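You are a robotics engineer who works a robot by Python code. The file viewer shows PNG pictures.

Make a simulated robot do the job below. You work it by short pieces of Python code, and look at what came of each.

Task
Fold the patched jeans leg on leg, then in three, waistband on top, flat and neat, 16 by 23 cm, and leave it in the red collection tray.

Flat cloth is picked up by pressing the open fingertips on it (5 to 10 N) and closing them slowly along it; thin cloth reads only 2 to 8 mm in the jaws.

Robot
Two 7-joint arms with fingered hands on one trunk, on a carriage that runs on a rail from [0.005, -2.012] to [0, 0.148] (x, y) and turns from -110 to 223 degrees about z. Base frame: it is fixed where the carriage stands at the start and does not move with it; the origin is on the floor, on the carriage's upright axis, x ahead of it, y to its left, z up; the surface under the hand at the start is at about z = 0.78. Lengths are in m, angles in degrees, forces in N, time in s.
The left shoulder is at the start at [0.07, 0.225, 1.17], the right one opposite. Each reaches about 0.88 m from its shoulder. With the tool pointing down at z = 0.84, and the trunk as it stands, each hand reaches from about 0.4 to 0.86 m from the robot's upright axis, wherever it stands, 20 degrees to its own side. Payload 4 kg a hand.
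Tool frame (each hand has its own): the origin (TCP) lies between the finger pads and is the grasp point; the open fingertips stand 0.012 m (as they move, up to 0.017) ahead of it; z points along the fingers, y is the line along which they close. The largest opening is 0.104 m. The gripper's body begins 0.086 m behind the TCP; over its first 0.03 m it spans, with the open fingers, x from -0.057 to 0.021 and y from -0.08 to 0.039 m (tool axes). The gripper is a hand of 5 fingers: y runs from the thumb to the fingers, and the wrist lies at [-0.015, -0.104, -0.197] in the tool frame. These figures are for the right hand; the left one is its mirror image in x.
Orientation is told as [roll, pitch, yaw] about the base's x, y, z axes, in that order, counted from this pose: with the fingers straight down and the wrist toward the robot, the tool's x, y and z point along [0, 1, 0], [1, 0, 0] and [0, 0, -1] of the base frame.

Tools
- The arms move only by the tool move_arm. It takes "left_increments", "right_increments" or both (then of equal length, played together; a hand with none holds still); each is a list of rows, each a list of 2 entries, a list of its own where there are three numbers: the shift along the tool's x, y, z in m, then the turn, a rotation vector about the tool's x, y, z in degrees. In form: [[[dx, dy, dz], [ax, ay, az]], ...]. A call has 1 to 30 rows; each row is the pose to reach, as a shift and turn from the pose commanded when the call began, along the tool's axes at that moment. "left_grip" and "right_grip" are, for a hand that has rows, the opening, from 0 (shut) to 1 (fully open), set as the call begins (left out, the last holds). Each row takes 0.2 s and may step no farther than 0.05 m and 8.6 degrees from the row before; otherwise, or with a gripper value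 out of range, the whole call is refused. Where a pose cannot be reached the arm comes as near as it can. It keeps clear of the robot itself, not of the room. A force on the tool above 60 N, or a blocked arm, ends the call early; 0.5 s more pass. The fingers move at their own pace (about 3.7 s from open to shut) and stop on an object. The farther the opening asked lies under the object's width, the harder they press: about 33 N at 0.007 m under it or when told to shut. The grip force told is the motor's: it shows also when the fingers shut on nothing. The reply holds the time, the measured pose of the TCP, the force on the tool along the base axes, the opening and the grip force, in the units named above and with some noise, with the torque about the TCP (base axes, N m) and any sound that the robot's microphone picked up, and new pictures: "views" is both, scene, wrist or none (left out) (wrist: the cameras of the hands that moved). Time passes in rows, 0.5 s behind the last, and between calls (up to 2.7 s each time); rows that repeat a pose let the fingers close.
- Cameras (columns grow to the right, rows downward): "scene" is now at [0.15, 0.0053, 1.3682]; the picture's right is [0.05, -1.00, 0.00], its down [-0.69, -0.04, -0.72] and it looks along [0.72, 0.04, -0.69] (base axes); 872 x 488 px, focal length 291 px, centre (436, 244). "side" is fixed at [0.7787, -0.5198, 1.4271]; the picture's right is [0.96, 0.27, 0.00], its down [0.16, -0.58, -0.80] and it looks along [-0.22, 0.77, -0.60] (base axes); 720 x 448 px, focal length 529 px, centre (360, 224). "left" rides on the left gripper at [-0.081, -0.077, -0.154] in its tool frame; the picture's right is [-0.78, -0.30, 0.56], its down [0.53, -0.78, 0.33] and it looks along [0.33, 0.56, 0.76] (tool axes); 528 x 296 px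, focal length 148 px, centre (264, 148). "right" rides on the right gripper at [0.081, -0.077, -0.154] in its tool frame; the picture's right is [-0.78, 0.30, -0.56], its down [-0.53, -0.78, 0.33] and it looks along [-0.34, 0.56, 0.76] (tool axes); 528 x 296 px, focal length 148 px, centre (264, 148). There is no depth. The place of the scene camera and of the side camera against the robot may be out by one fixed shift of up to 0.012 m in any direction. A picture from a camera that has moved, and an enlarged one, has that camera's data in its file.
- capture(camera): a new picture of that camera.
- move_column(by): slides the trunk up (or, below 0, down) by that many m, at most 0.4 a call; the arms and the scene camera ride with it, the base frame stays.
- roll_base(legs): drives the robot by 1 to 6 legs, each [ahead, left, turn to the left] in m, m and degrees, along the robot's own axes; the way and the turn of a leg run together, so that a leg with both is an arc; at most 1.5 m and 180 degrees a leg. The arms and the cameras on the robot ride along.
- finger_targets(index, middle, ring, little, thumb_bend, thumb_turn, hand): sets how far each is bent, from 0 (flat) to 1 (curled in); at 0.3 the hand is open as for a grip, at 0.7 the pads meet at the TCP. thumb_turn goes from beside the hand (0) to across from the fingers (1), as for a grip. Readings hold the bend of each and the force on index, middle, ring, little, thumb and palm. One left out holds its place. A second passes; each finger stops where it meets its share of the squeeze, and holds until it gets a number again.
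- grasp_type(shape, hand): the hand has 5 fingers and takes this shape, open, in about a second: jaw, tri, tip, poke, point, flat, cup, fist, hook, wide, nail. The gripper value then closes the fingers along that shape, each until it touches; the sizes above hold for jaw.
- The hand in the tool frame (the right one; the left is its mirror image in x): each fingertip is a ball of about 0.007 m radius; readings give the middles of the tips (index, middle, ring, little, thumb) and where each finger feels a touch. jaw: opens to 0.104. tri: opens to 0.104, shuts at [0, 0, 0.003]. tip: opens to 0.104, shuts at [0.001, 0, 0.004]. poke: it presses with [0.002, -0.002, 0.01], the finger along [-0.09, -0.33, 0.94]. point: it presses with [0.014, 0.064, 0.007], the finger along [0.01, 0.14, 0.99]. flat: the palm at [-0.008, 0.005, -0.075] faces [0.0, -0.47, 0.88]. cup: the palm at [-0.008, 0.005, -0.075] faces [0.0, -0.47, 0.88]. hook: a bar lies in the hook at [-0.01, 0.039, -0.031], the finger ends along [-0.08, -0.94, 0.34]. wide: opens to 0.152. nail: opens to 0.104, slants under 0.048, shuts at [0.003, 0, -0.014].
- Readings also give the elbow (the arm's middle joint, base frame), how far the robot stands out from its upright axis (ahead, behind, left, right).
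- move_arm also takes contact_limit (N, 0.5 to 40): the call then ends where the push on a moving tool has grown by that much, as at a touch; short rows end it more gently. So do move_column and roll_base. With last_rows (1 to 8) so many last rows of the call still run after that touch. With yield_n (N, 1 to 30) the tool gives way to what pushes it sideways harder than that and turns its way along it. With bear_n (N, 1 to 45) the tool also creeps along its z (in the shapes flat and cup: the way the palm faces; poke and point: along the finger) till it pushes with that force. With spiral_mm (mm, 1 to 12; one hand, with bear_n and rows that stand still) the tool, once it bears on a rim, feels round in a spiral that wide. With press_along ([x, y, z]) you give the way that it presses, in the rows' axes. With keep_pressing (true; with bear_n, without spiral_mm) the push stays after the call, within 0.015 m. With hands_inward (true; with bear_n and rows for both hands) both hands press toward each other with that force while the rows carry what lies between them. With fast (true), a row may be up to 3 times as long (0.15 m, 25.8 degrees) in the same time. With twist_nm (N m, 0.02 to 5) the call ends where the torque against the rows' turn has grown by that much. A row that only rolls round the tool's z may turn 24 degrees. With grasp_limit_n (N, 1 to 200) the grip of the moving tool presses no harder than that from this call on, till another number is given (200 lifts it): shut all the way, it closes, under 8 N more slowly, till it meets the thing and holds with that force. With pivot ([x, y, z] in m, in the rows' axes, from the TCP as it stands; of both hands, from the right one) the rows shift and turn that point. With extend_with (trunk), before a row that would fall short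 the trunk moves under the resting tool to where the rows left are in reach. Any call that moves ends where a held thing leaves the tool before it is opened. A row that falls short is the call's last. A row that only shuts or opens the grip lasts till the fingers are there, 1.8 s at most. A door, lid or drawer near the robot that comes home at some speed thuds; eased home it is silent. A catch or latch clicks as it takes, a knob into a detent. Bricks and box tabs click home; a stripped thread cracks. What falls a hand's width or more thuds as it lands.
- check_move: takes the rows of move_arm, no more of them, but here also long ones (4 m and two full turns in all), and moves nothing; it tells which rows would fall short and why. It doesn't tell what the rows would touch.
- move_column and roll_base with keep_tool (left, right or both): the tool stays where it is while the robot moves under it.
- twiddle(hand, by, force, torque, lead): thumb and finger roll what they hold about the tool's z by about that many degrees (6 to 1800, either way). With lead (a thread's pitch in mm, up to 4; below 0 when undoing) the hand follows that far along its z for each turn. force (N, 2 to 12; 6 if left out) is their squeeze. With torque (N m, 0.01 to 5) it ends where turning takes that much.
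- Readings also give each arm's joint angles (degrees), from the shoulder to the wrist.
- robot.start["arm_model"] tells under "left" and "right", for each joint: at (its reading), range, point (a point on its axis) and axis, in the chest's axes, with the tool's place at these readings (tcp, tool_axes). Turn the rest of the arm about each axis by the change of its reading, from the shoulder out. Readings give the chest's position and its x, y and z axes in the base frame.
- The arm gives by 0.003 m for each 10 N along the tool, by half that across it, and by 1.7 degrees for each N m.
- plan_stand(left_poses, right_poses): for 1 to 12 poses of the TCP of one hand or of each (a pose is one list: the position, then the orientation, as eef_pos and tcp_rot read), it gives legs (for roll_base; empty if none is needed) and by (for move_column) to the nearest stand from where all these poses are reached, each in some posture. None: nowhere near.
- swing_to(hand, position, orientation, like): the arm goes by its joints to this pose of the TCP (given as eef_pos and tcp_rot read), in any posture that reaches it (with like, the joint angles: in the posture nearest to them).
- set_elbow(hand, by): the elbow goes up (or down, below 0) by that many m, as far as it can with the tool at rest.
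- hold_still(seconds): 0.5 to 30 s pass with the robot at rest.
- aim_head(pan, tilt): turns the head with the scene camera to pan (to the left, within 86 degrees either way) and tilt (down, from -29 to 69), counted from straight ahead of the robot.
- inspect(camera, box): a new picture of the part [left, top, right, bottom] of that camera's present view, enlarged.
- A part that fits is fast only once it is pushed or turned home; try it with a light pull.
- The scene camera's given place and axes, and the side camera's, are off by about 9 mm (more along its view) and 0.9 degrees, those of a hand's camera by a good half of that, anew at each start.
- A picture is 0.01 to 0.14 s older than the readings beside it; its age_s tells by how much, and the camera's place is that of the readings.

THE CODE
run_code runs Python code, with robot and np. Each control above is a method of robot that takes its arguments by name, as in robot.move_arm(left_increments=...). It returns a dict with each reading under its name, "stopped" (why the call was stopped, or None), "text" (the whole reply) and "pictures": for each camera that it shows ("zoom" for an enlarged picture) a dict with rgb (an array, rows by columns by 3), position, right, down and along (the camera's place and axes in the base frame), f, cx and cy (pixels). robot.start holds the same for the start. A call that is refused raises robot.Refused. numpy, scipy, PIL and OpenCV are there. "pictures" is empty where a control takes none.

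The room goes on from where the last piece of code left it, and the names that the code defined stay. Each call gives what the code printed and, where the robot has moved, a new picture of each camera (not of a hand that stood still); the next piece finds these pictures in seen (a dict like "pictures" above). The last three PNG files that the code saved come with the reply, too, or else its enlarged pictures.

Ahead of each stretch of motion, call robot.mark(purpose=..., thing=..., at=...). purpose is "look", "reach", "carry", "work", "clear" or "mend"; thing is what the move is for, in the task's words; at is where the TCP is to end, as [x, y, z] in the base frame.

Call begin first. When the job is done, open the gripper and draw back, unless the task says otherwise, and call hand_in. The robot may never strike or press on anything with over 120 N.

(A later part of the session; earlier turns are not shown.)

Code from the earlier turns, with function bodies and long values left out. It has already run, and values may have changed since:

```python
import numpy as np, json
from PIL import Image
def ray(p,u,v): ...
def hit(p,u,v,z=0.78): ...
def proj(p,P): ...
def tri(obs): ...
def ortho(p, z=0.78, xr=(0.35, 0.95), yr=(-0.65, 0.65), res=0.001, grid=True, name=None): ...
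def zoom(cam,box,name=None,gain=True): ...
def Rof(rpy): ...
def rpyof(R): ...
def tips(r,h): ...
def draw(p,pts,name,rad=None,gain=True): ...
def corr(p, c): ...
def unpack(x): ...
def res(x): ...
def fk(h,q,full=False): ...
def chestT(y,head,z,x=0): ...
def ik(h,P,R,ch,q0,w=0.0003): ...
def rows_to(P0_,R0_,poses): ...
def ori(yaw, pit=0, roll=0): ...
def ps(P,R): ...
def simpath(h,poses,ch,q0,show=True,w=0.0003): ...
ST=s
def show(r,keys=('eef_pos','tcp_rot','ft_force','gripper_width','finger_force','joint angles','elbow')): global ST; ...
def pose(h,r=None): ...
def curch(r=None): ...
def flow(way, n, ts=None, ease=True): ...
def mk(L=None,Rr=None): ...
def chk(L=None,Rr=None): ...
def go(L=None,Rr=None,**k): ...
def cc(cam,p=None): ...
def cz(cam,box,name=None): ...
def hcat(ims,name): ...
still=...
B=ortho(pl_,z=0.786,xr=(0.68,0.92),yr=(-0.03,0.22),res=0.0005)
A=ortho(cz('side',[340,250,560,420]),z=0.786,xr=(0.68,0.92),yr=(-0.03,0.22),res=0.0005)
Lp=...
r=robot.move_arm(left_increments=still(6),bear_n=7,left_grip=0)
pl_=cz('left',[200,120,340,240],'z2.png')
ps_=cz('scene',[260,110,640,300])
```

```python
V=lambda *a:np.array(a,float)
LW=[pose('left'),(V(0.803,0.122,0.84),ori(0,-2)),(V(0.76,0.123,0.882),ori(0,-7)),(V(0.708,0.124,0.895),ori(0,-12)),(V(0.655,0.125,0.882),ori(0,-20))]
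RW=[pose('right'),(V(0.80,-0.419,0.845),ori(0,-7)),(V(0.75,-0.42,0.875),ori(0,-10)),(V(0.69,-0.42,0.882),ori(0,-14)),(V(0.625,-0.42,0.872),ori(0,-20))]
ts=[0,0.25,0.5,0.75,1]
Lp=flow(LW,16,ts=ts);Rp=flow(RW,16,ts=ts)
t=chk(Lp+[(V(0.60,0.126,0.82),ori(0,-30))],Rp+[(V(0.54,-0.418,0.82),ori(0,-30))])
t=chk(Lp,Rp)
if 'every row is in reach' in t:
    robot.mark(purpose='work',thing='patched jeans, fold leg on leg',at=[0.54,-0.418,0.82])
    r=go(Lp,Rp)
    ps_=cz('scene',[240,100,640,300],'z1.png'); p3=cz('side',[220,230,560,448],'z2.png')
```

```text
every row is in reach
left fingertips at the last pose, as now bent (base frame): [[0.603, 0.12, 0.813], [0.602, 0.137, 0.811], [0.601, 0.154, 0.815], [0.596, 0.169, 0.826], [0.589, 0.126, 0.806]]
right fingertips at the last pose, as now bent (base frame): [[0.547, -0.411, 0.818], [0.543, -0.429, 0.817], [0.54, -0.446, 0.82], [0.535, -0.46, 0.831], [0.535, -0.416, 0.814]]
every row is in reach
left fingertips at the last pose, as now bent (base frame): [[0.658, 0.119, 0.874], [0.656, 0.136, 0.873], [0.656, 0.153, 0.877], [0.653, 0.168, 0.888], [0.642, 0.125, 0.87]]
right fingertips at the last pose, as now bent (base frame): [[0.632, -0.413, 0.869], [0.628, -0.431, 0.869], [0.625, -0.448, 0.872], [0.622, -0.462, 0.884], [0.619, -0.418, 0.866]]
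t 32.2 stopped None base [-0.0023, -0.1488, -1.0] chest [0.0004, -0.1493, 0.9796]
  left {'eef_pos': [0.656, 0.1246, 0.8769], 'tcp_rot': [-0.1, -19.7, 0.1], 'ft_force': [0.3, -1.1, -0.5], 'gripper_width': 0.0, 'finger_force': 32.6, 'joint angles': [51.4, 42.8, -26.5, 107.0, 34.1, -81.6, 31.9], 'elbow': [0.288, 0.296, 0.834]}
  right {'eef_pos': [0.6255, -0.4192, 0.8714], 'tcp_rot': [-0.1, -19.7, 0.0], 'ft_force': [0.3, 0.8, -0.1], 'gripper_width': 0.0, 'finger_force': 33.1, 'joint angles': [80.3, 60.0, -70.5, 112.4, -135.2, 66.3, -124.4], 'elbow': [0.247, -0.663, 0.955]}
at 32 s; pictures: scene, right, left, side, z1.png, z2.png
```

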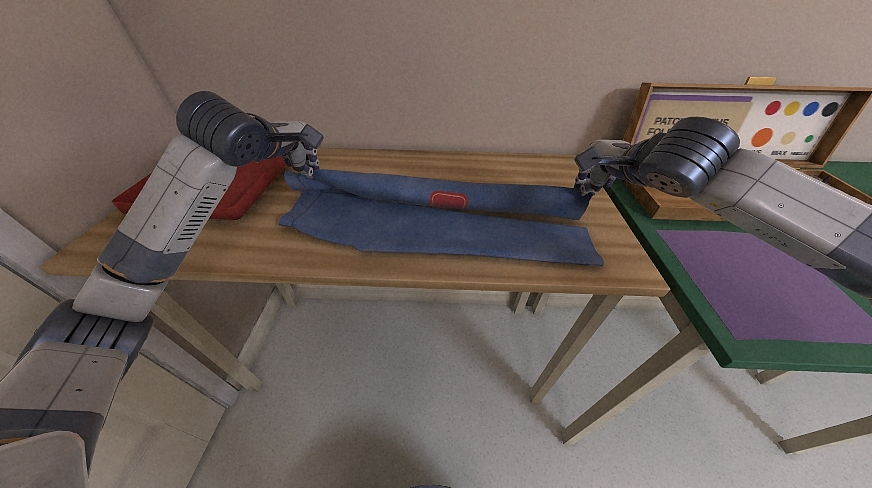

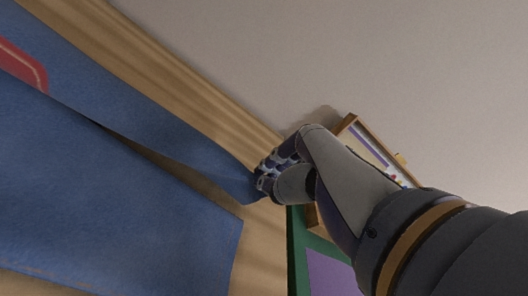

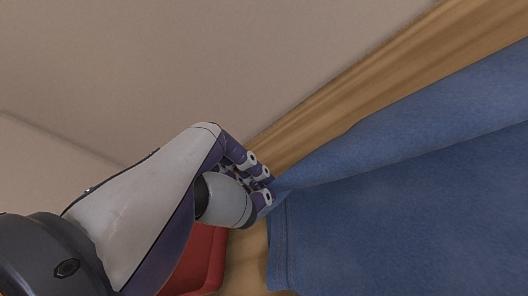

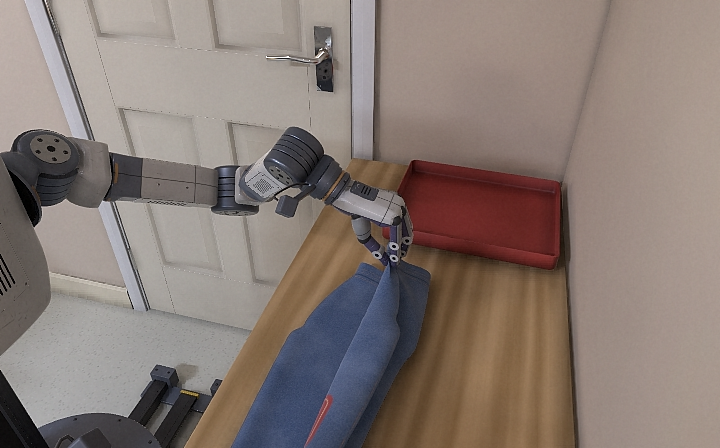

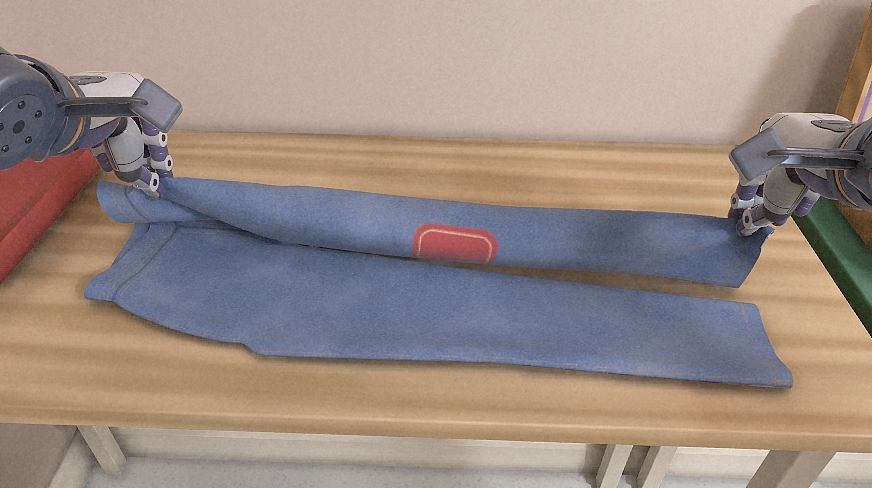

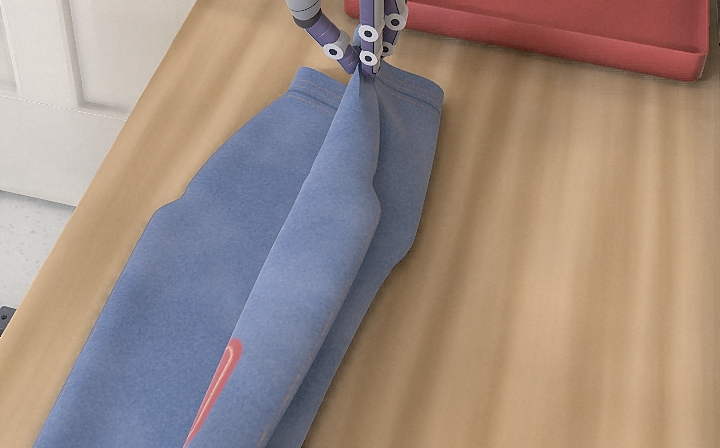

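```python
pl_=cz('left',[250,60,528,260],'z1.png'); pr_=cz('right',[0,20,300,260],'z2.png'); p3=cz('side',[290,250,450,448],'z3.png')
sdp=cz('side',[220,230,560,448])
print(tri([(sdp,373,188),(ps_,277,186)]))
print(hit(sdp,442,95,0.80),hit(sdp,413,250,0.79),hit(sdp,302,68,0.79))
```

```text
(array([0.68558896, 0.02099689, 0.85062194]), [np.float64(0.0019070867478114405), np.float64(0.0019070867478113713)])
[0.71069309 0.18492323 0.8       ] [0.71757722 0.02191549 0.79      ] [0.58333093 0.19747606 0.79      ]
at 32 s; pictures: z1.png, z2.png, z3.png
```

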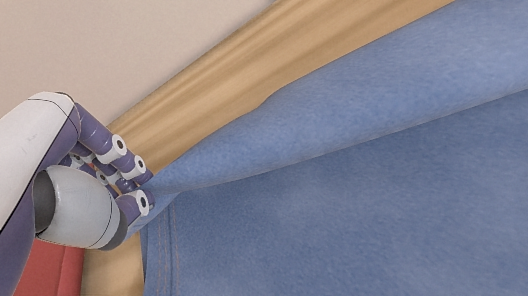

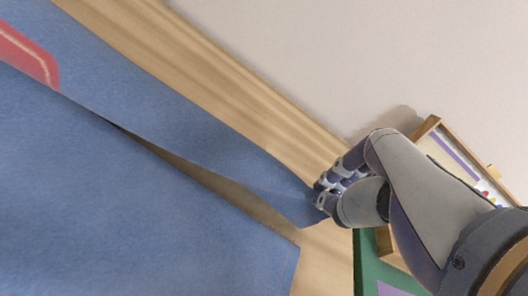

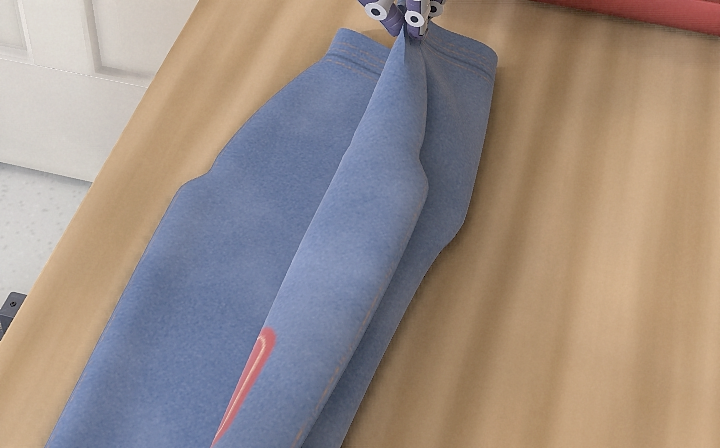

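```python
LW=[pose('left'),(V(0.618,0.128,0.862),ori(-28,-42))]
RW=[pose('right'),(V(0.562,-0.42,0.862),ori(14,-36))]
Lp=flow(LW,8);Rp=flow(RW,8)
t=chk(Lp,Rp)
if 'every row is in reach' in t:
    robot.mark(purpose='work',thing='patched jeans, fold leg on leg',at=[0.54,-0.418,0.82])
    r=go(Lp,Rp)
    ps_=cz('scene',[240,100,640,300],'z1.png'); p3=cz('side',[220,230,560,448],'z2.png')
```

```text
every row is in reach
left fingertips at the last pose, as now bent (base frame): [[0.618, 0.122, 0.859], [0.625, 0.138, 0.858], [0.631, 0.154, 0.862], [0.632, 0.17, 0.871], [0.61, 0.133, 0.851]]
right fingertips at the last pose, as now bent (base frame): [[0.568, -0.412, 0.862], [0.568, -0.431, 0.86], [0.569, -0.448, 0.862], [0.566, -0.463, 0.873], [0.557, -0.42, 0.855]]
t 34.5 stopped None base [-0.0024, -0.1488, -1.0] chest [0.0005, -0.1492, 0.9796]
  left {'eef_pos': [0.6179, 0.1283, 0.8615], 'tcp_rot': [0.3, -42.3, -28.2], 'ft_force': [-0.1, -2.4, -0.4], 'gripper_width': 0.0, 'finger_force': 32.5, 'joint angles': [23.1, 59.4, -12.3, 111.9, 67.7, -32.6, -0.3], 'elbow': [0.166, 0.364, 0.825]}
  right {'eef_pos': [0.5616, -0.4198, 0.863], 'tcp_rot': [-0.2, -36.4, 14.3], 'ft_force': [0.8, 2.2, -0.2], 'gripper_width': 0.0, 'finger_force': 32.7, 'joint angles': [67.0, 79.1, -69.0, 128.6, -154.4, 37.7, -115.4], 'elbow': [0.14, -0.707, 0.954]}
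at 35 s; pictures: scene, right, left, side, z1.png, z2.png
```

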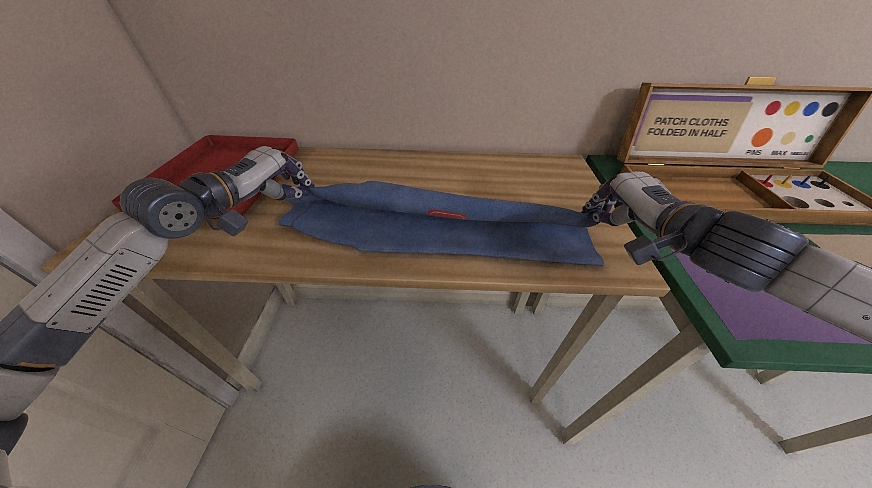

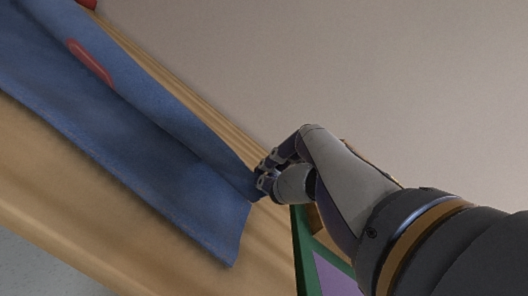

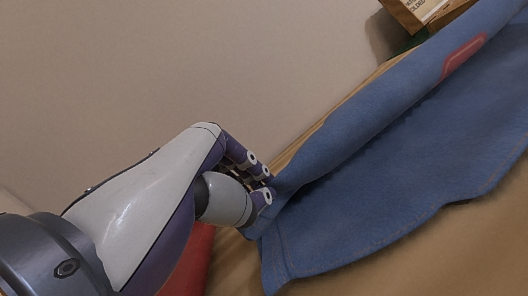

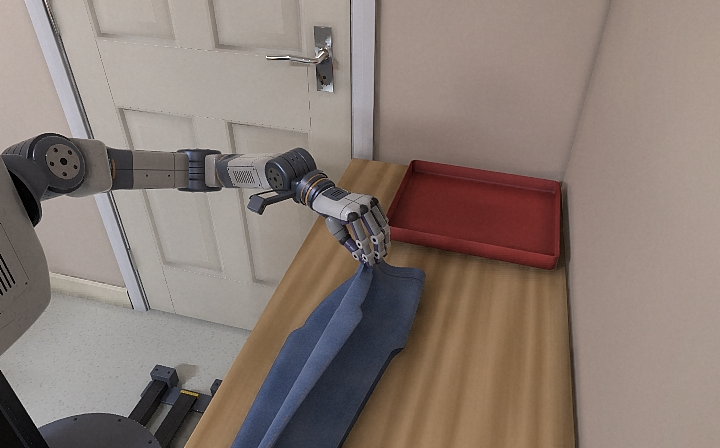

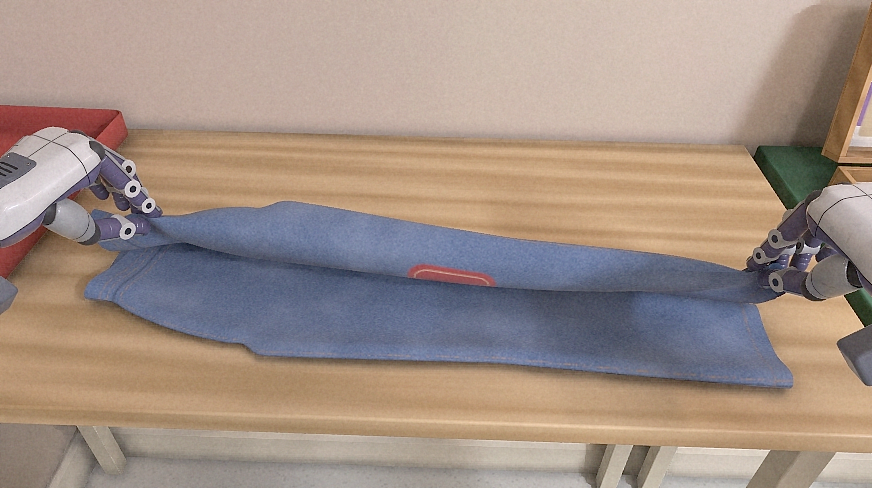

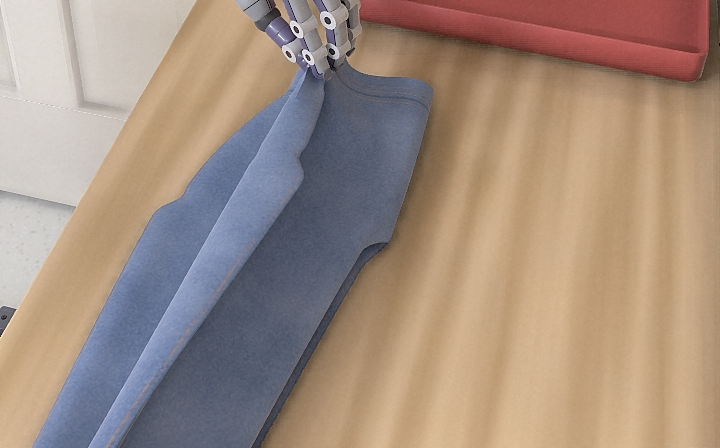

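```python
LW=[pose('left'),(V(0.600,0.127,0.842),ori(-28,-44)),(V(0.590,0.126,0.820),ori(-26,-44))]
RW=[pose('right'),(V(0.542,-0.419,0.842),ori(14,-38)),(V(0.530,-0.418,0.818),ori(14,-38))]
Lp=flow(LW,8,ts=[0,.5,1]);Rp=flow(RW,8,ts=[0,.5,1])
t=chk(Lp,Rp)
if 'every row is in reach' in t:
    robot.mark(purpose='work',thing='patched jeans, fold leg on leg',at=[0.53,-0.418,0.818])
    r=go(Lp,Rp)
    ps_=cz('scene',[240,100,640,300],'z1.png'); p3=cz('side',[220,230,560,448],'z2.png')
```

```text
every row is in reach
left fingertips at the last pose, as now bent (base frame): [[0.591, 0.119, 0.819], [0.596, 0.135, 0.817], [0.602, 0.152, 0.82], [0.602, 0.168, 0.83], [0.582, 0.129, 0.81]]
right fingertips at the last pose, as now bent (base frame): [[0.537, -0.41, 0.818], [0.536, -0.429, 0.815], [0.537, -0.446, 0.817], [0.534, -0.461, 0.828], [0.526, -0.418, 0.811]]
t 36.9 stopped None base [-0.0023, -0.1488, -1.0] chest [0.0003, -0.1492, 0.9807]
  left {'eef_pos': [0.5896, 0.1265, 0.8202], 'tcp_rot': [-0.2, -43.6, -26.1], 'ft_force': [0.2, -0.5, 0.0], 'gripper_width': 0.0, 'finger_force': 32.9, 'joint angles': [8.7, 58.3, -5.8, 117.0, 59.5, -26.5, 3.6], 'elbow': [0.125, 0.362, 0.806]}
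  right {'eef_pos': [0.5305, -0.4186, 0.8184], 'tcp_rot': [0.1, -38.0, 14.0], 'ft_force': [0.3, 0.6, 0.1], 'gripper_width': 0.0, 'finger_force': 33.2, 'joint angles': [12.9, 73.9, -21.2, 133.3, -164.0, 37.9, -119.8], 'elbow': [0.102, -0.701, 0.886]}
at 37 s; pictures: scene, right, left, side, z1.png, z2.png
```

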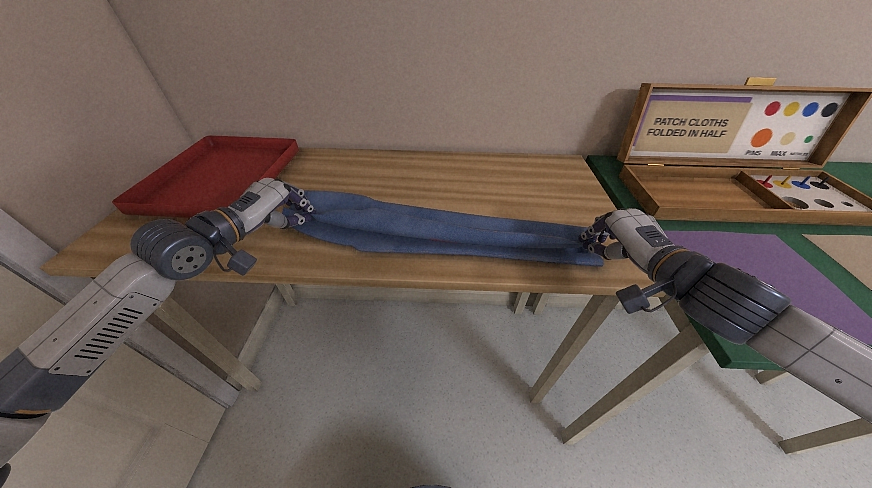

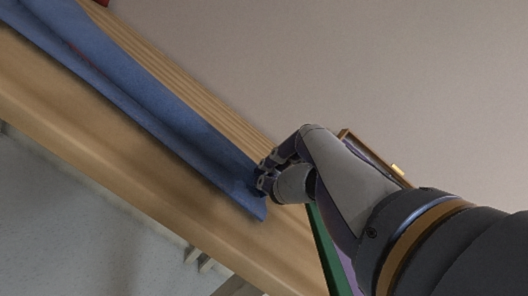

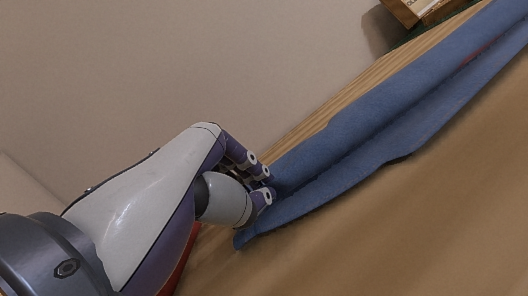

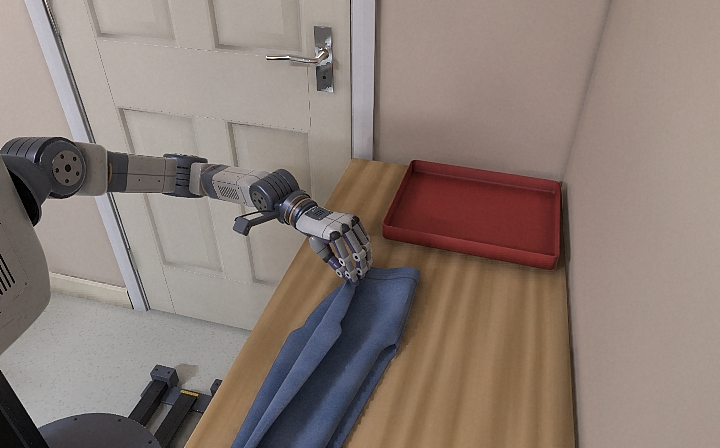

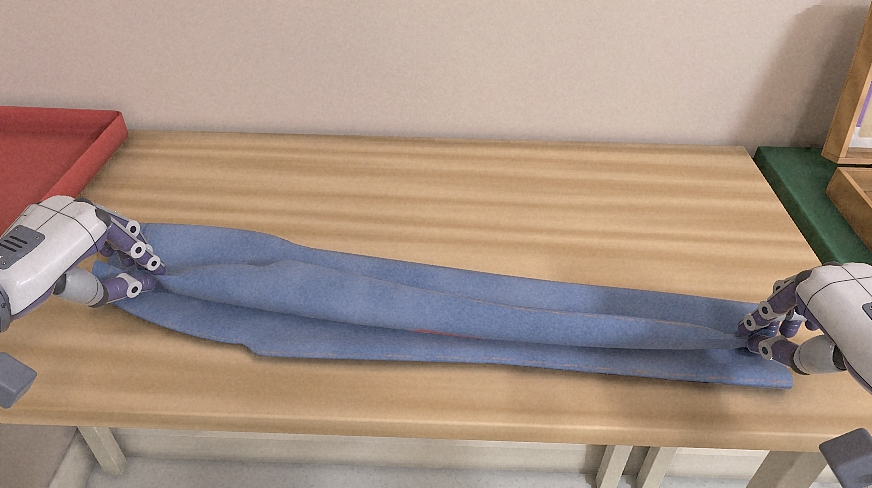

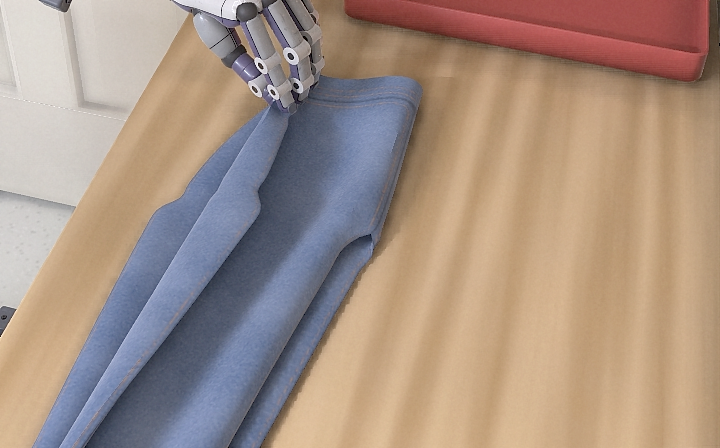

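```python
A=ortho(ps_,z=0.795,xr=(0.44,0.78),yr=(-0.55,0.3),res=0.0007,name='o1.png')
B=ortho(p3,z=0.795,xr=(0.44,0.78),yr=(-0.2,0.3),res=0.0007,name='o2.png')
pr_=cz('right',[150,100,330,250],'z2.png')
print(tips(ST,'left').round(3),tips(ST,'right').round(3))
```

```text
[[0.59  0.12  0.819]
 [0.596 0.135 0.817]
 [0.602 0.152 0.82 ]
 [0.602 0.169 0.829]
 [0.582 0.129 0.81 ]] [[ 0.536 -0.41   0.818]
 [ 0.536 -0.428  0.816]
 [ 0.537 -0.445  0.819]
 [ 0.535 -0.46   0.828]
 [ 0.527 -0.418  0.812]]
at 37 s; pictures: o1.png, o2.png, z2.png
```

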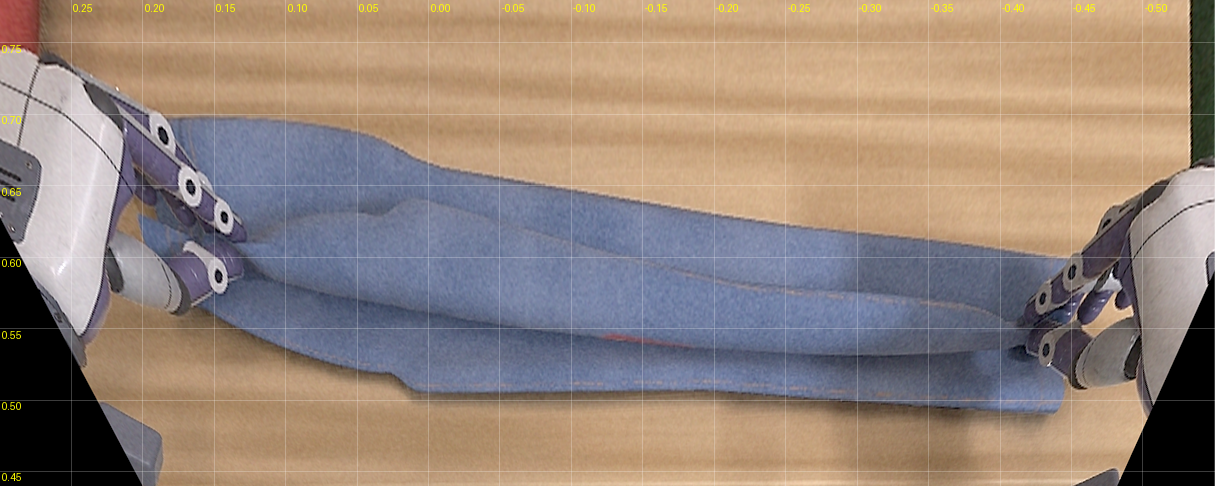

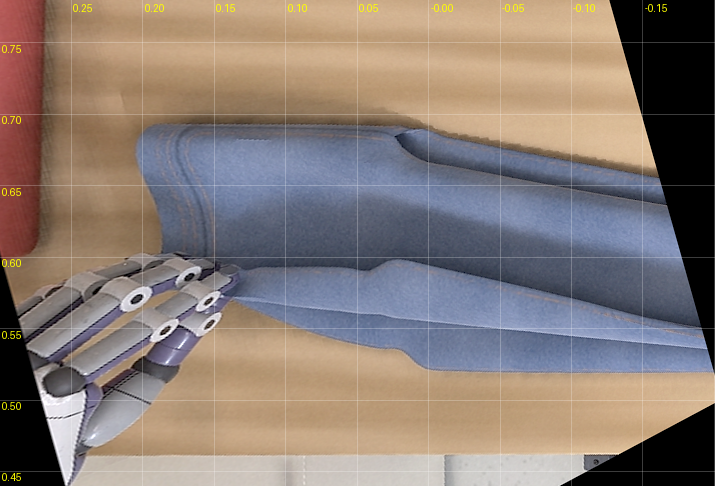

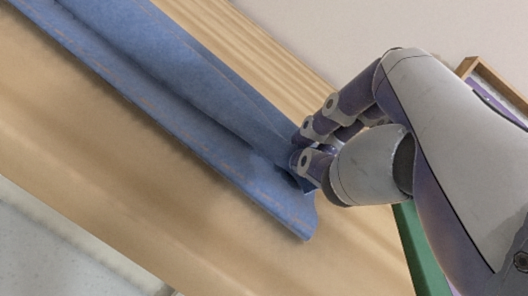

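```python
LW=[pose('left'),(V(0.612,0.128,0.846),ori(-28,-44)),(V(0.634,0.128,0.852),ori(-28,-44)),(V(0.620,0.128,0.836),ori(-28,-44)),(V(0.603,0.127,0.820),ori(-26,-44))]
RW=[pose('right'),(V(0.560,-0.42,0.846),ori(14,-38)),(V(0.588,-0.42,0.852),ori(14,-38)),(V(0.570,-0.42,0.836),ori(14,-38)),(V(0.548,-0.419,0.818),ori(14,-38))]
ts=[0,.27,.5,.73,1]
Lp=flow(LW,12,ts=ts);Rp=flow(RW,12,ts=ts)
t=chk(Lp,Rp)
if 'every row is in reach' in t:
    robot.mark(purpose='work',thing='patched jeans, fold leg on leg',at=[0.548,-0.419,0.818])
    r=go(Lp,Rp)
    ps_=cz('scene',[240,100,640,300],'z1.png'); p3=cz('side',[220,230,560,448],'z2.png')
    A=ortho(ps_,z=0.795,xr=(0.44,0.78),yr=(-0.55,0.3),res=0.0007)
    B=ortho(p3,z=0.795,xr=(0.44,0.78),yr=(-0.55,0.3),res=0.0007)
    def vcat(ims,name):
        W=max(i.width for i in ims);H=sum(i.height for i in ims);I=Image.new('RGB',(W,H));y=0
        for i in ims: I.paste(i,(0,y));y+=i.height
        I.save(name)
    vcat([A,B],'o1.png')
```

```text
every row is in reach
left fingertips at the last pose, as now bent (base frame): [[0.604, 0.12, 0.819], [0.61, 0.136, 0.817], [0.615, 0.152, 0.82], [0.615, 0.169, 0.83], [0.596, 0.13, 0.81]]
right fingertips at the last pose, as now bent (base frame): [[0.554, -0.41, 0.817], [0.553, -0.429, 0.815], [0.554, -0.446, 0.817], [0.551, -0.462, 0.827], [0.544, -0.418, 0.81]]
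t 39.8 stopped None base [-0.0023, -0.1488, -1.0] chest [0.0002, -0.1492, 0.9804]
  left {'eef_pos': [0.6033, 0.1269, 0.8205], 'tcp_rot': [0.0, -44.2, -25.8], 'ft_force': [0.0, -0.4, 0.2], 'gripper_width': 0.0, 'finger_force': 32.7, 'joint angles': [12.0, 57.1, -8.3, 114.7, 59.0, -26.4, 3.0], 'elbow': [0.137, 0.358, 0.801]}
  right {'eef_pos': [0.5477, -0.4186, 0.8175], 'tcp_rot': [0.1, -38.0, 13.9], 'ft_force': [0.5, 1.2, 0.2], 'gripper_width': 0.0, 'finger_force': 32.9, 'joint angles': [16.7, 69.8, -22.6, 130.2, -160.3, 38.6, -125.8], 'elbow': [0.115, -0.693, 0.866]}
at 40 s; pictures: scene, right, left, side, z1.png, z2.png, o1.png
```

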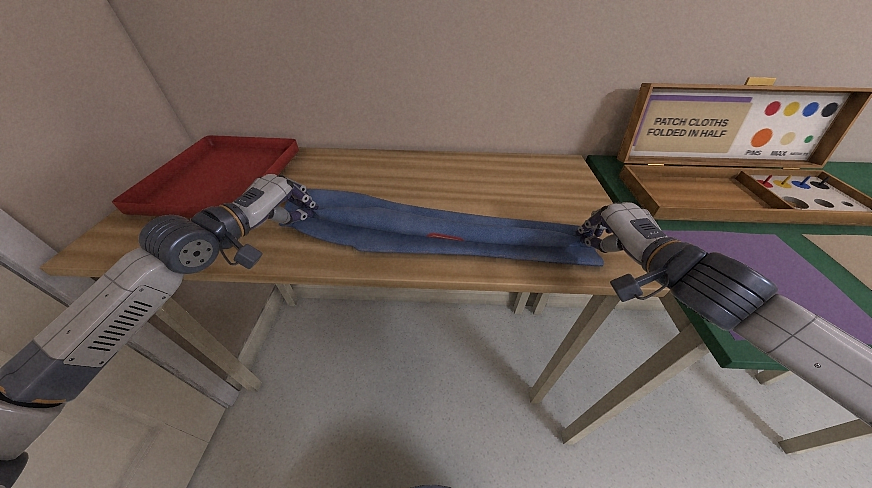

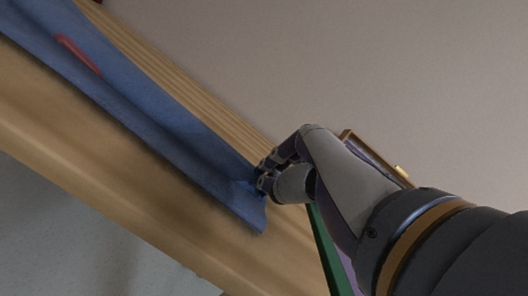

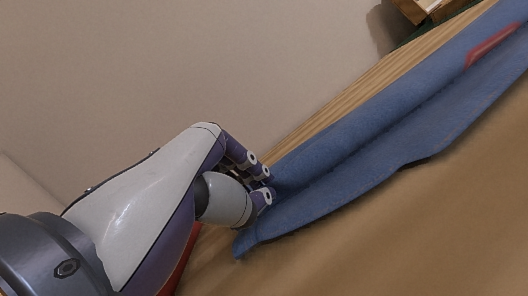

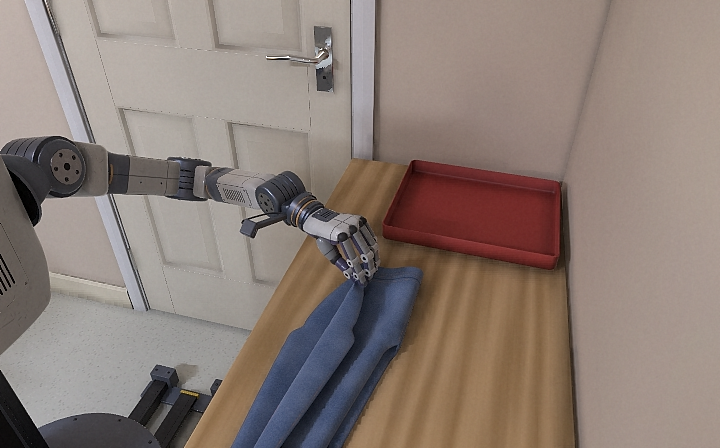

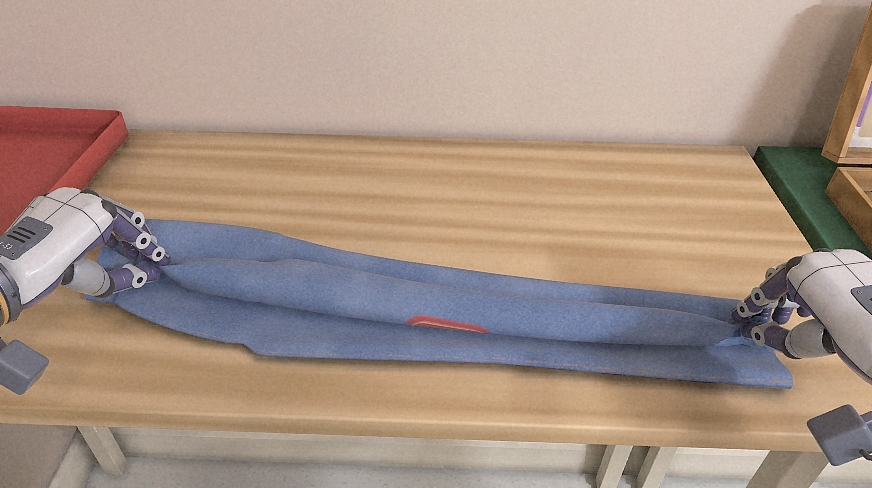

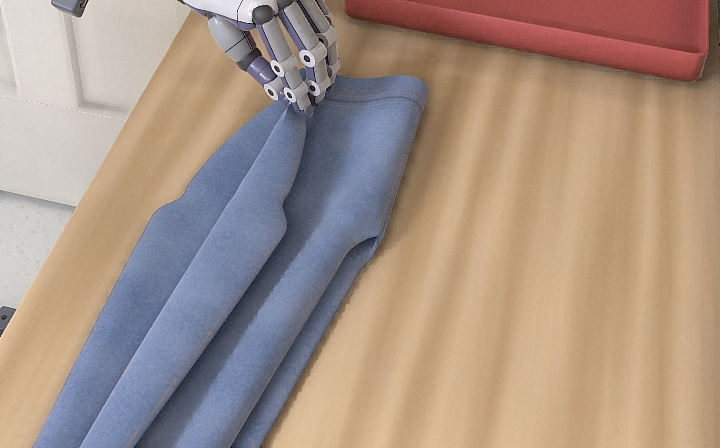

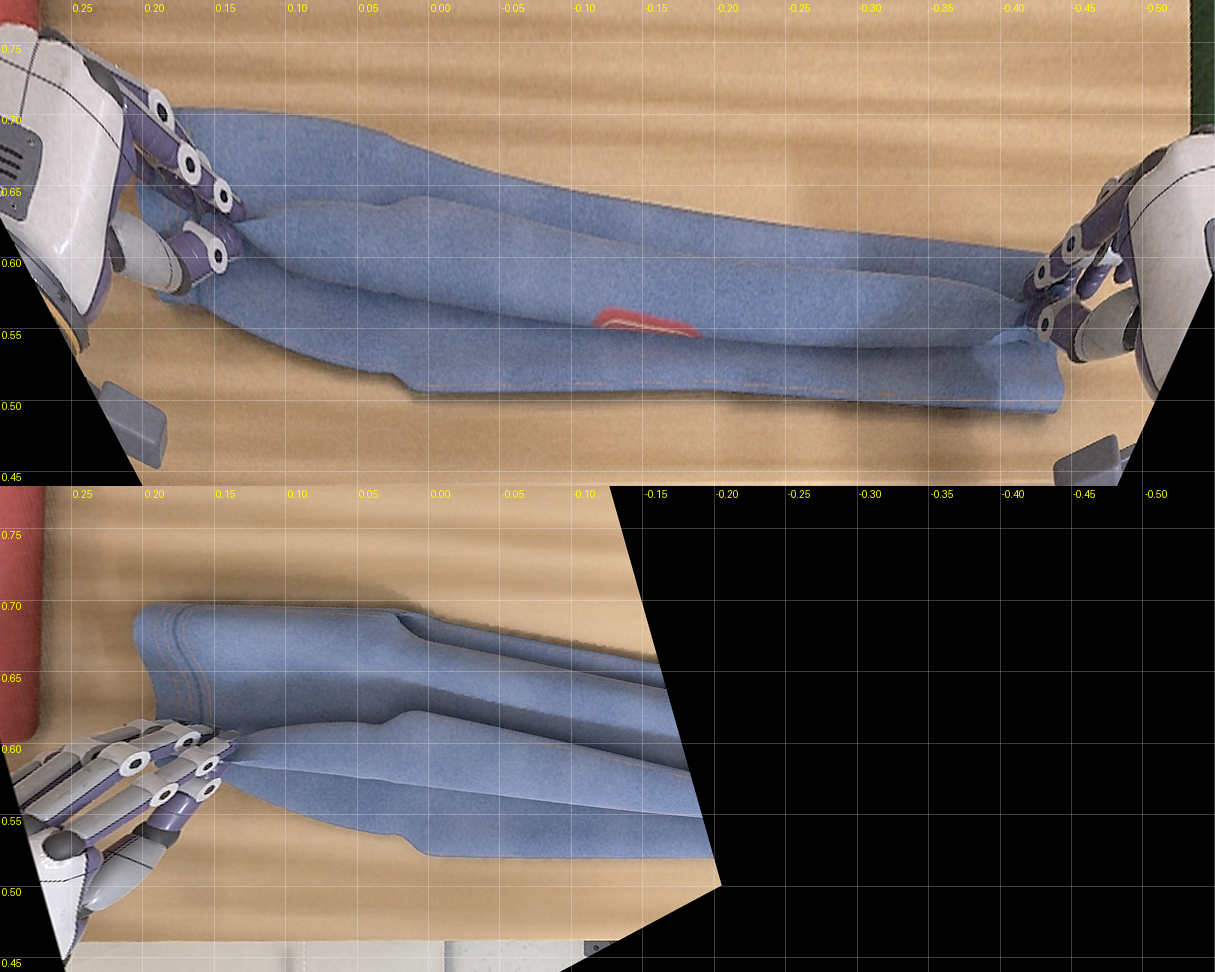

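```python
PL,RL=pose('left')
zt=RL[:,2]
LW=[(PL,RL),(PL+V(-0.004,0,0.008),RL),(PL+V(-0.004,0,0.008)-0.012*zt+V(0,0,0.004),RL),(PL-0.05*zt+V(0,0,0.012),ori(-24,-40)),(V(0.575,0.08,0.89),ori(-12,-20)),(V(0.60,0.0,0.885),ori(0,-5))]
Lp=flow(LW,16,ts=[0,0.15,0.3,0.52,0.76,1],ease=False)
t=chk(Lp,None)
if 'every row is in reach' in t:
    robot.mark(purpose='mend',thing='patched jeans, flap at the thigh',at=[0.60,0.0,0.885])
    r=go(Lp,None,left_grip=0.36)
    ps_=cz('scene',[240,100,640,300],'z1.png'); p3=cz('side',[220,230,560,448],'z2.png')
    A=ortho(ps_,z=0.795,xr=(0.44,0.78),yr=(-0.55,0.3),res=0.0007)
    B=ortho(p3,z=0.795,xr=(0.44,0.78),yr=(-0.55,0.3),res=0.0007)
    vcat([A,B],'o1.png')
```

```text
every row is in reach
left fingertips at the last pose, as now bent (base frame): [[0.602, -0.006, 0.881], [0.599, 0.011, 0.881], [0.6, 0.028, 0.885], [0.6, 0.043, 0.897], [0.587, -0.001, 0.882]]
t 43.5 stopped None base [-0.0023, -0.1488, -1.0] chest [0.0002, -0.1492, 0.9804]
  left {'eef_pos': [0.6006, 0.0002, 0.8849], 'tcp_rot': [0.1, -5.0, 0.1], 'ft_force': [0.0, 0.0, 0.0], 'gripper_width': 0.0366, 'finger_force': 0.1, 'joint angles': [65.1, 29.9, -39.7, 108.2, 38.1, -105.4, 45.4], 'elbow': [0.356, 0.229, 0.868]}
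  right {'eef_pos': [0.5477, -0.4186, 0.8175], 'tcp_rot': [0.1, -38.0, 13.9], 'ft_force': [0.6, 0.2, 0.1], 'gripper_width': 0.0, 'finger_force': 33.2, 'joint angles': [16.7, 69.8, -22.7, 130.2, -160.2, 38.6, -125.9], 'elbow': [0.115, -0.693, 0.866]}
at 44 s; pictures: scene, left, side, z1.png, z2.png, o1.png
```

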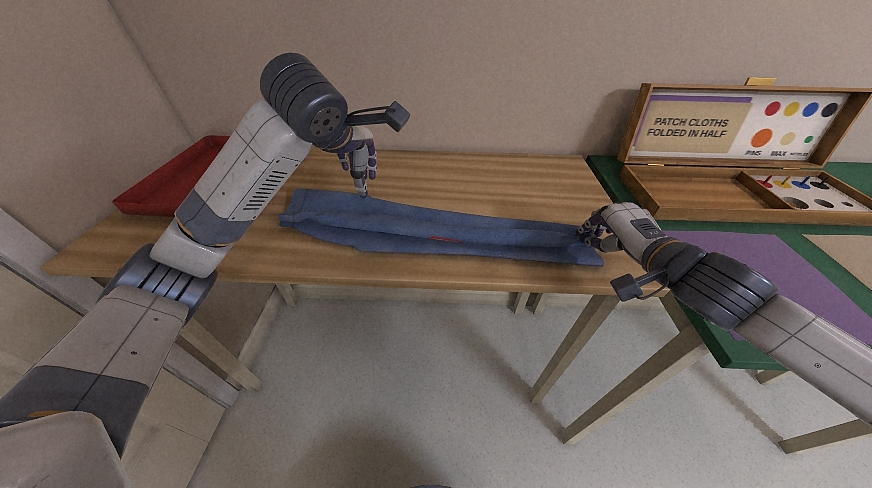

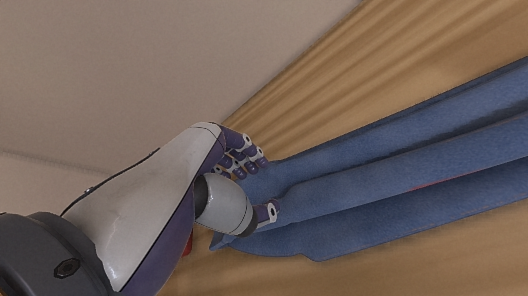

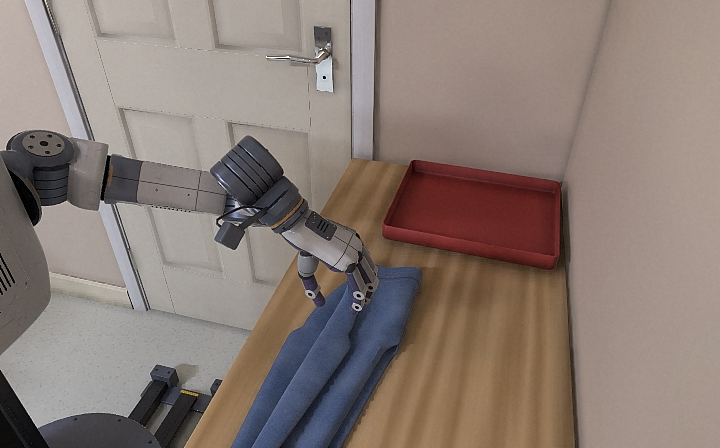

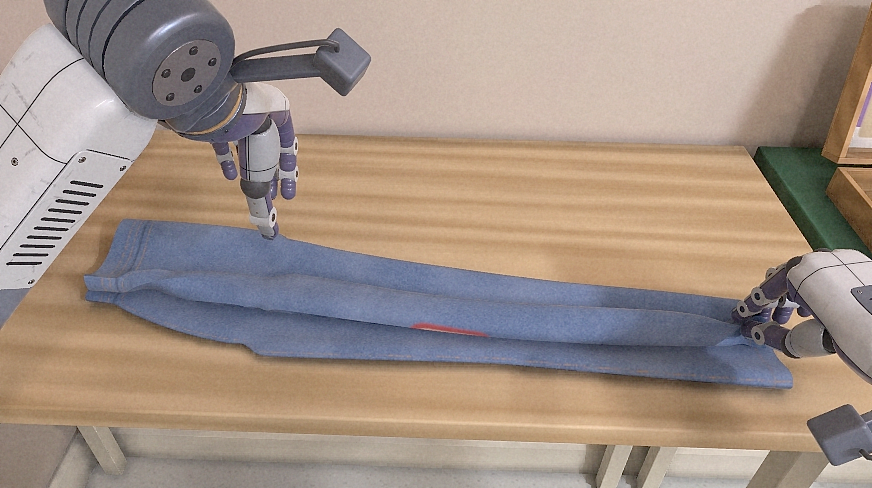

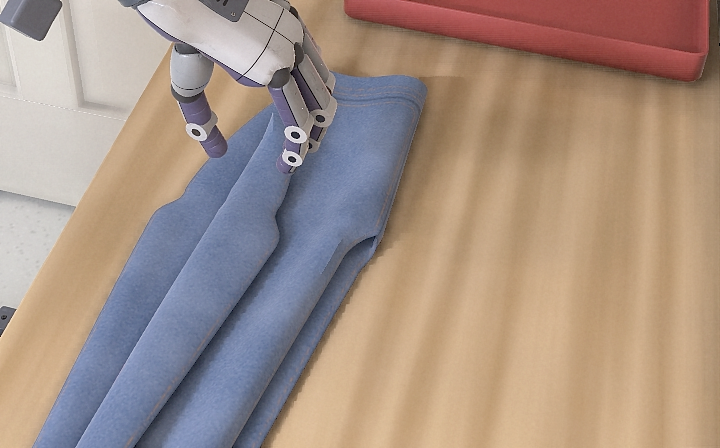

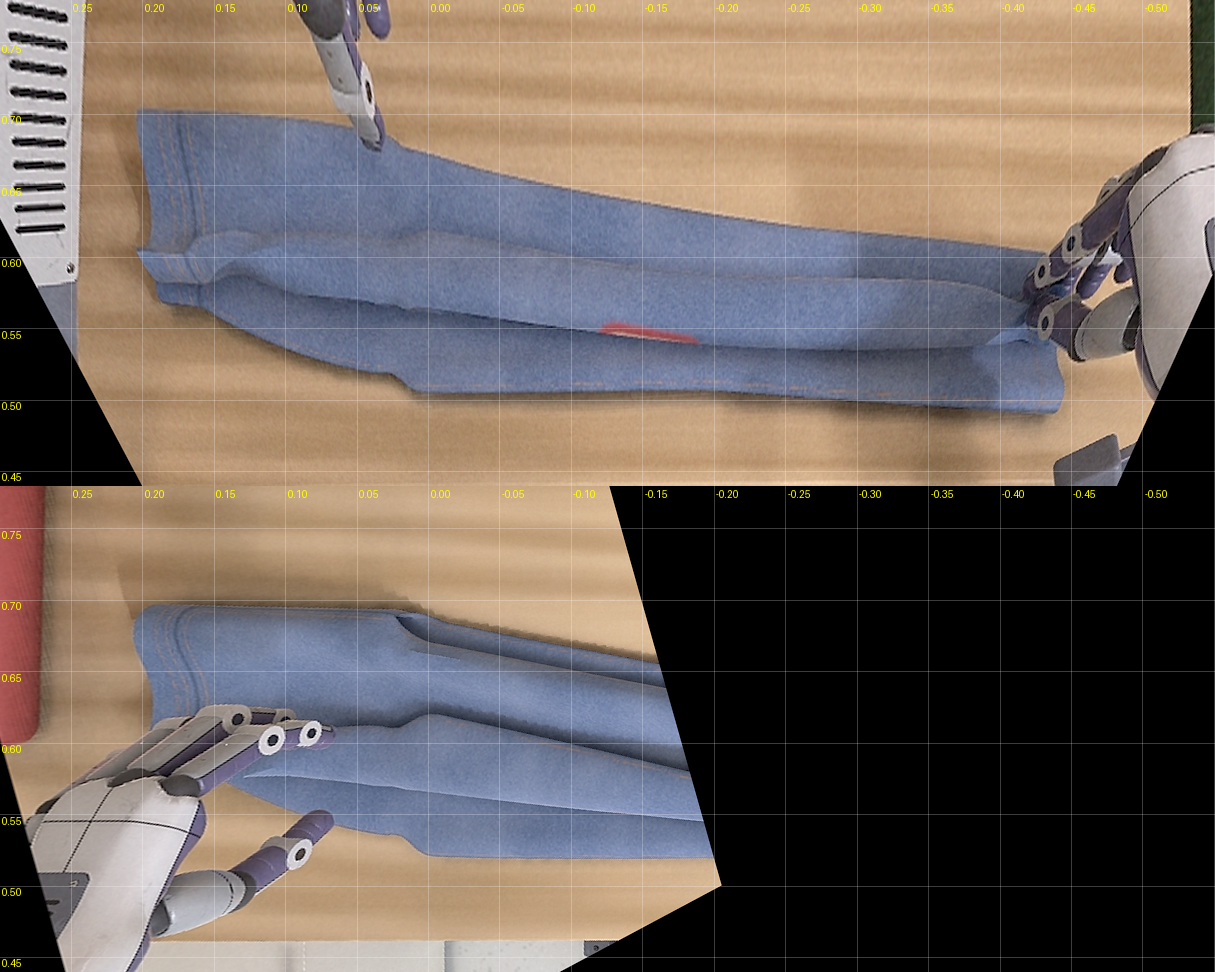

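```python
pl_=cz('left',[240,110,440,280],'z1.png')
sz=cz('side',[270,300,430,420],'z2.png')
sc_=cz('scene',[310,180,450,270],'z3.png')
print(pose('left')[0],pose('right')[0])
```

```text
[6.006e-01 2.000e-04 8.849e-01] [ 0.5477 -0.4186  0.8175]
at 44 s; pictures: z1.png, z2.png, z3.png
```

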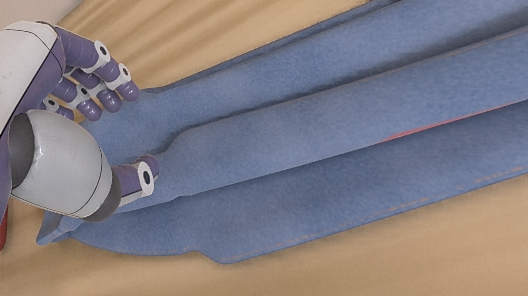

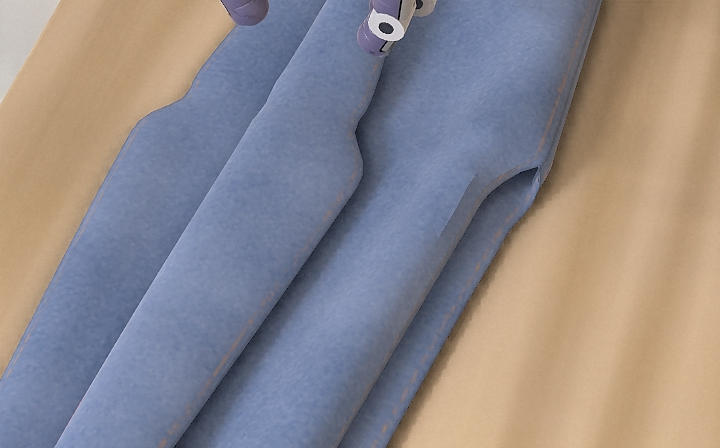

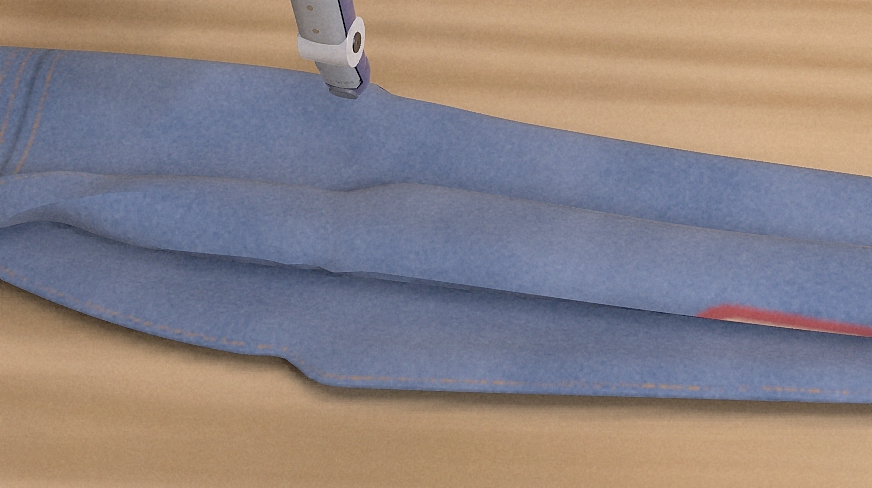

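```python
print(tri([(sz,363,165),(pl_,185,130),(sc_,392,181)]))
print(tri([(sz,355,130),(pl_,163,153),(sc_,345,190)]))
print('lower notch',tri([(sz,138,123),(pl_,217,262),(sc_,325,385)]))
print('crease notch',tri([(sz,265,103),(pl_,183,197),(sc_,325,270)]))
for z in (0.795,0.80,0.805):
    print(z,hit(sz,285,290,z).round(3),hit(sz,175,435,z).round(3),'crease',hit(sz,150,290,z).round(3),'inner',hit(sz,420,305,z).round(3),hit(sz,452,325,0.787).round(3))
```

```text
(array([0.6189003 , 0.00278926, 0.79504566]), [np.float64(0.0018410177018951446), np.float64(0.005810747974566755), np.float64(0.0042362603903637955)])
(array([0.60967762, 0.02450043, 0.7953175 ]), [np.float64(0.002254819335678529), np.float64(0.0030251103175266757), np.float64(0.0019725232777540814)])
lower notch (array([0.51668857, 0.01390971, 0.78302899]), [np.float64(0.0024341581389834693), np.float64(0.003615332130200294), np.float64(0.0015927004971567854)])
crease notch (array([0.56767731, 0.02387838, 0.7934451 ]), [np.float64(0.0034208055489812605), np.float64(0.0025247932181692), np.float64(0.001498358993263338)])
0.795 [ 0.608 -0.062  0.795] [ 0.59  -0.133  0.795] crease [ 0.558 -0.077  0.795] inner [ 0.66  -0.055  0.795] [ 0.673 -0.055  0.787]
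0.8 [ 0.609 -0.066  0.8  ] [ 0.591 -0.136  0.8  ] crease [ 0.56 -0.08  0.8 ] inner [ 0.661 -0.059  0.8  ] [ 0.673 -0.055  0.787]
0.805 [ 0.611 -0.07   0.805] [ 0.593 -0.139  0.805] crease [ 0.561 -0.083  0.805] inner [ 0.662 -0.062  0.805] [ 0.673 -0.055  0.787]
at 44 s; pictures: none, as the robot has not moved
```

```python
Lp=flow([pose('left'),(V(0.611,-0.02,0.83),ori(0,-1)),(V(0.611,-0.02,0.8025),ori(0,-1))],8)
robot.mark(purpose='mend',thing='patched jeans, flap at the thigh',at=[0.611,-0.02,0.8025])
r=go(Lp,None,left_grip=0.29)
print(tips(r,'left').round(4),r['left_moment'])
pl_=cz('left',[200,120,360,250],'z1.png'); sz=cz('side',[280,300,420,410],'z2.png')
```

```text
t 45.6 stopped None base [-0.0023, -0.1488, -1.0] chest [0.0001, -0.1492, 0.9804]
  left {'eef_pos': [0.6106, -0.0206, 0.8027], 'tcp_rot': [0.0, -1.3, 0.0], 'ft_force': [0.4, 0.0, 0.7], 'gripper_width': 0.0299, 'finger_force': 0.0, 'joint angles': [58.0, 28.0, -43.7, 104.6, 33.5, -99.0, 46.5], 'elbow': [0.344, 0.218, 0.83]}
  right {'eef_pos': [0.5477, -0.4187, 0.8175], 'tcp_rot': [0.1, -38.0, 13.9], 'ft_force': [0.4, 0.2, 0.3], 'gripper_width': 0.0, 'finger_force': 33.1, 'joint angles': [16.7, 69.8, -22.7, 130.2, -160.2, 38.6, -125.9], 'elbow': [0.115, -0.693, 0.866]}
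[[ 0.6329 -0.0266  0.7993]
 [ 0.6323 -0.0095  0.7999]
 [ 0.6336  0.0075  0.8021]
 [ 0.6357  0.0223  0.8149]
 [ 0.5879 -0.0204  0.799 ]] [-0.01, 0.07, 0.0]
at 46 s; pictures: scene, left, side, z1.png, z2.png
```

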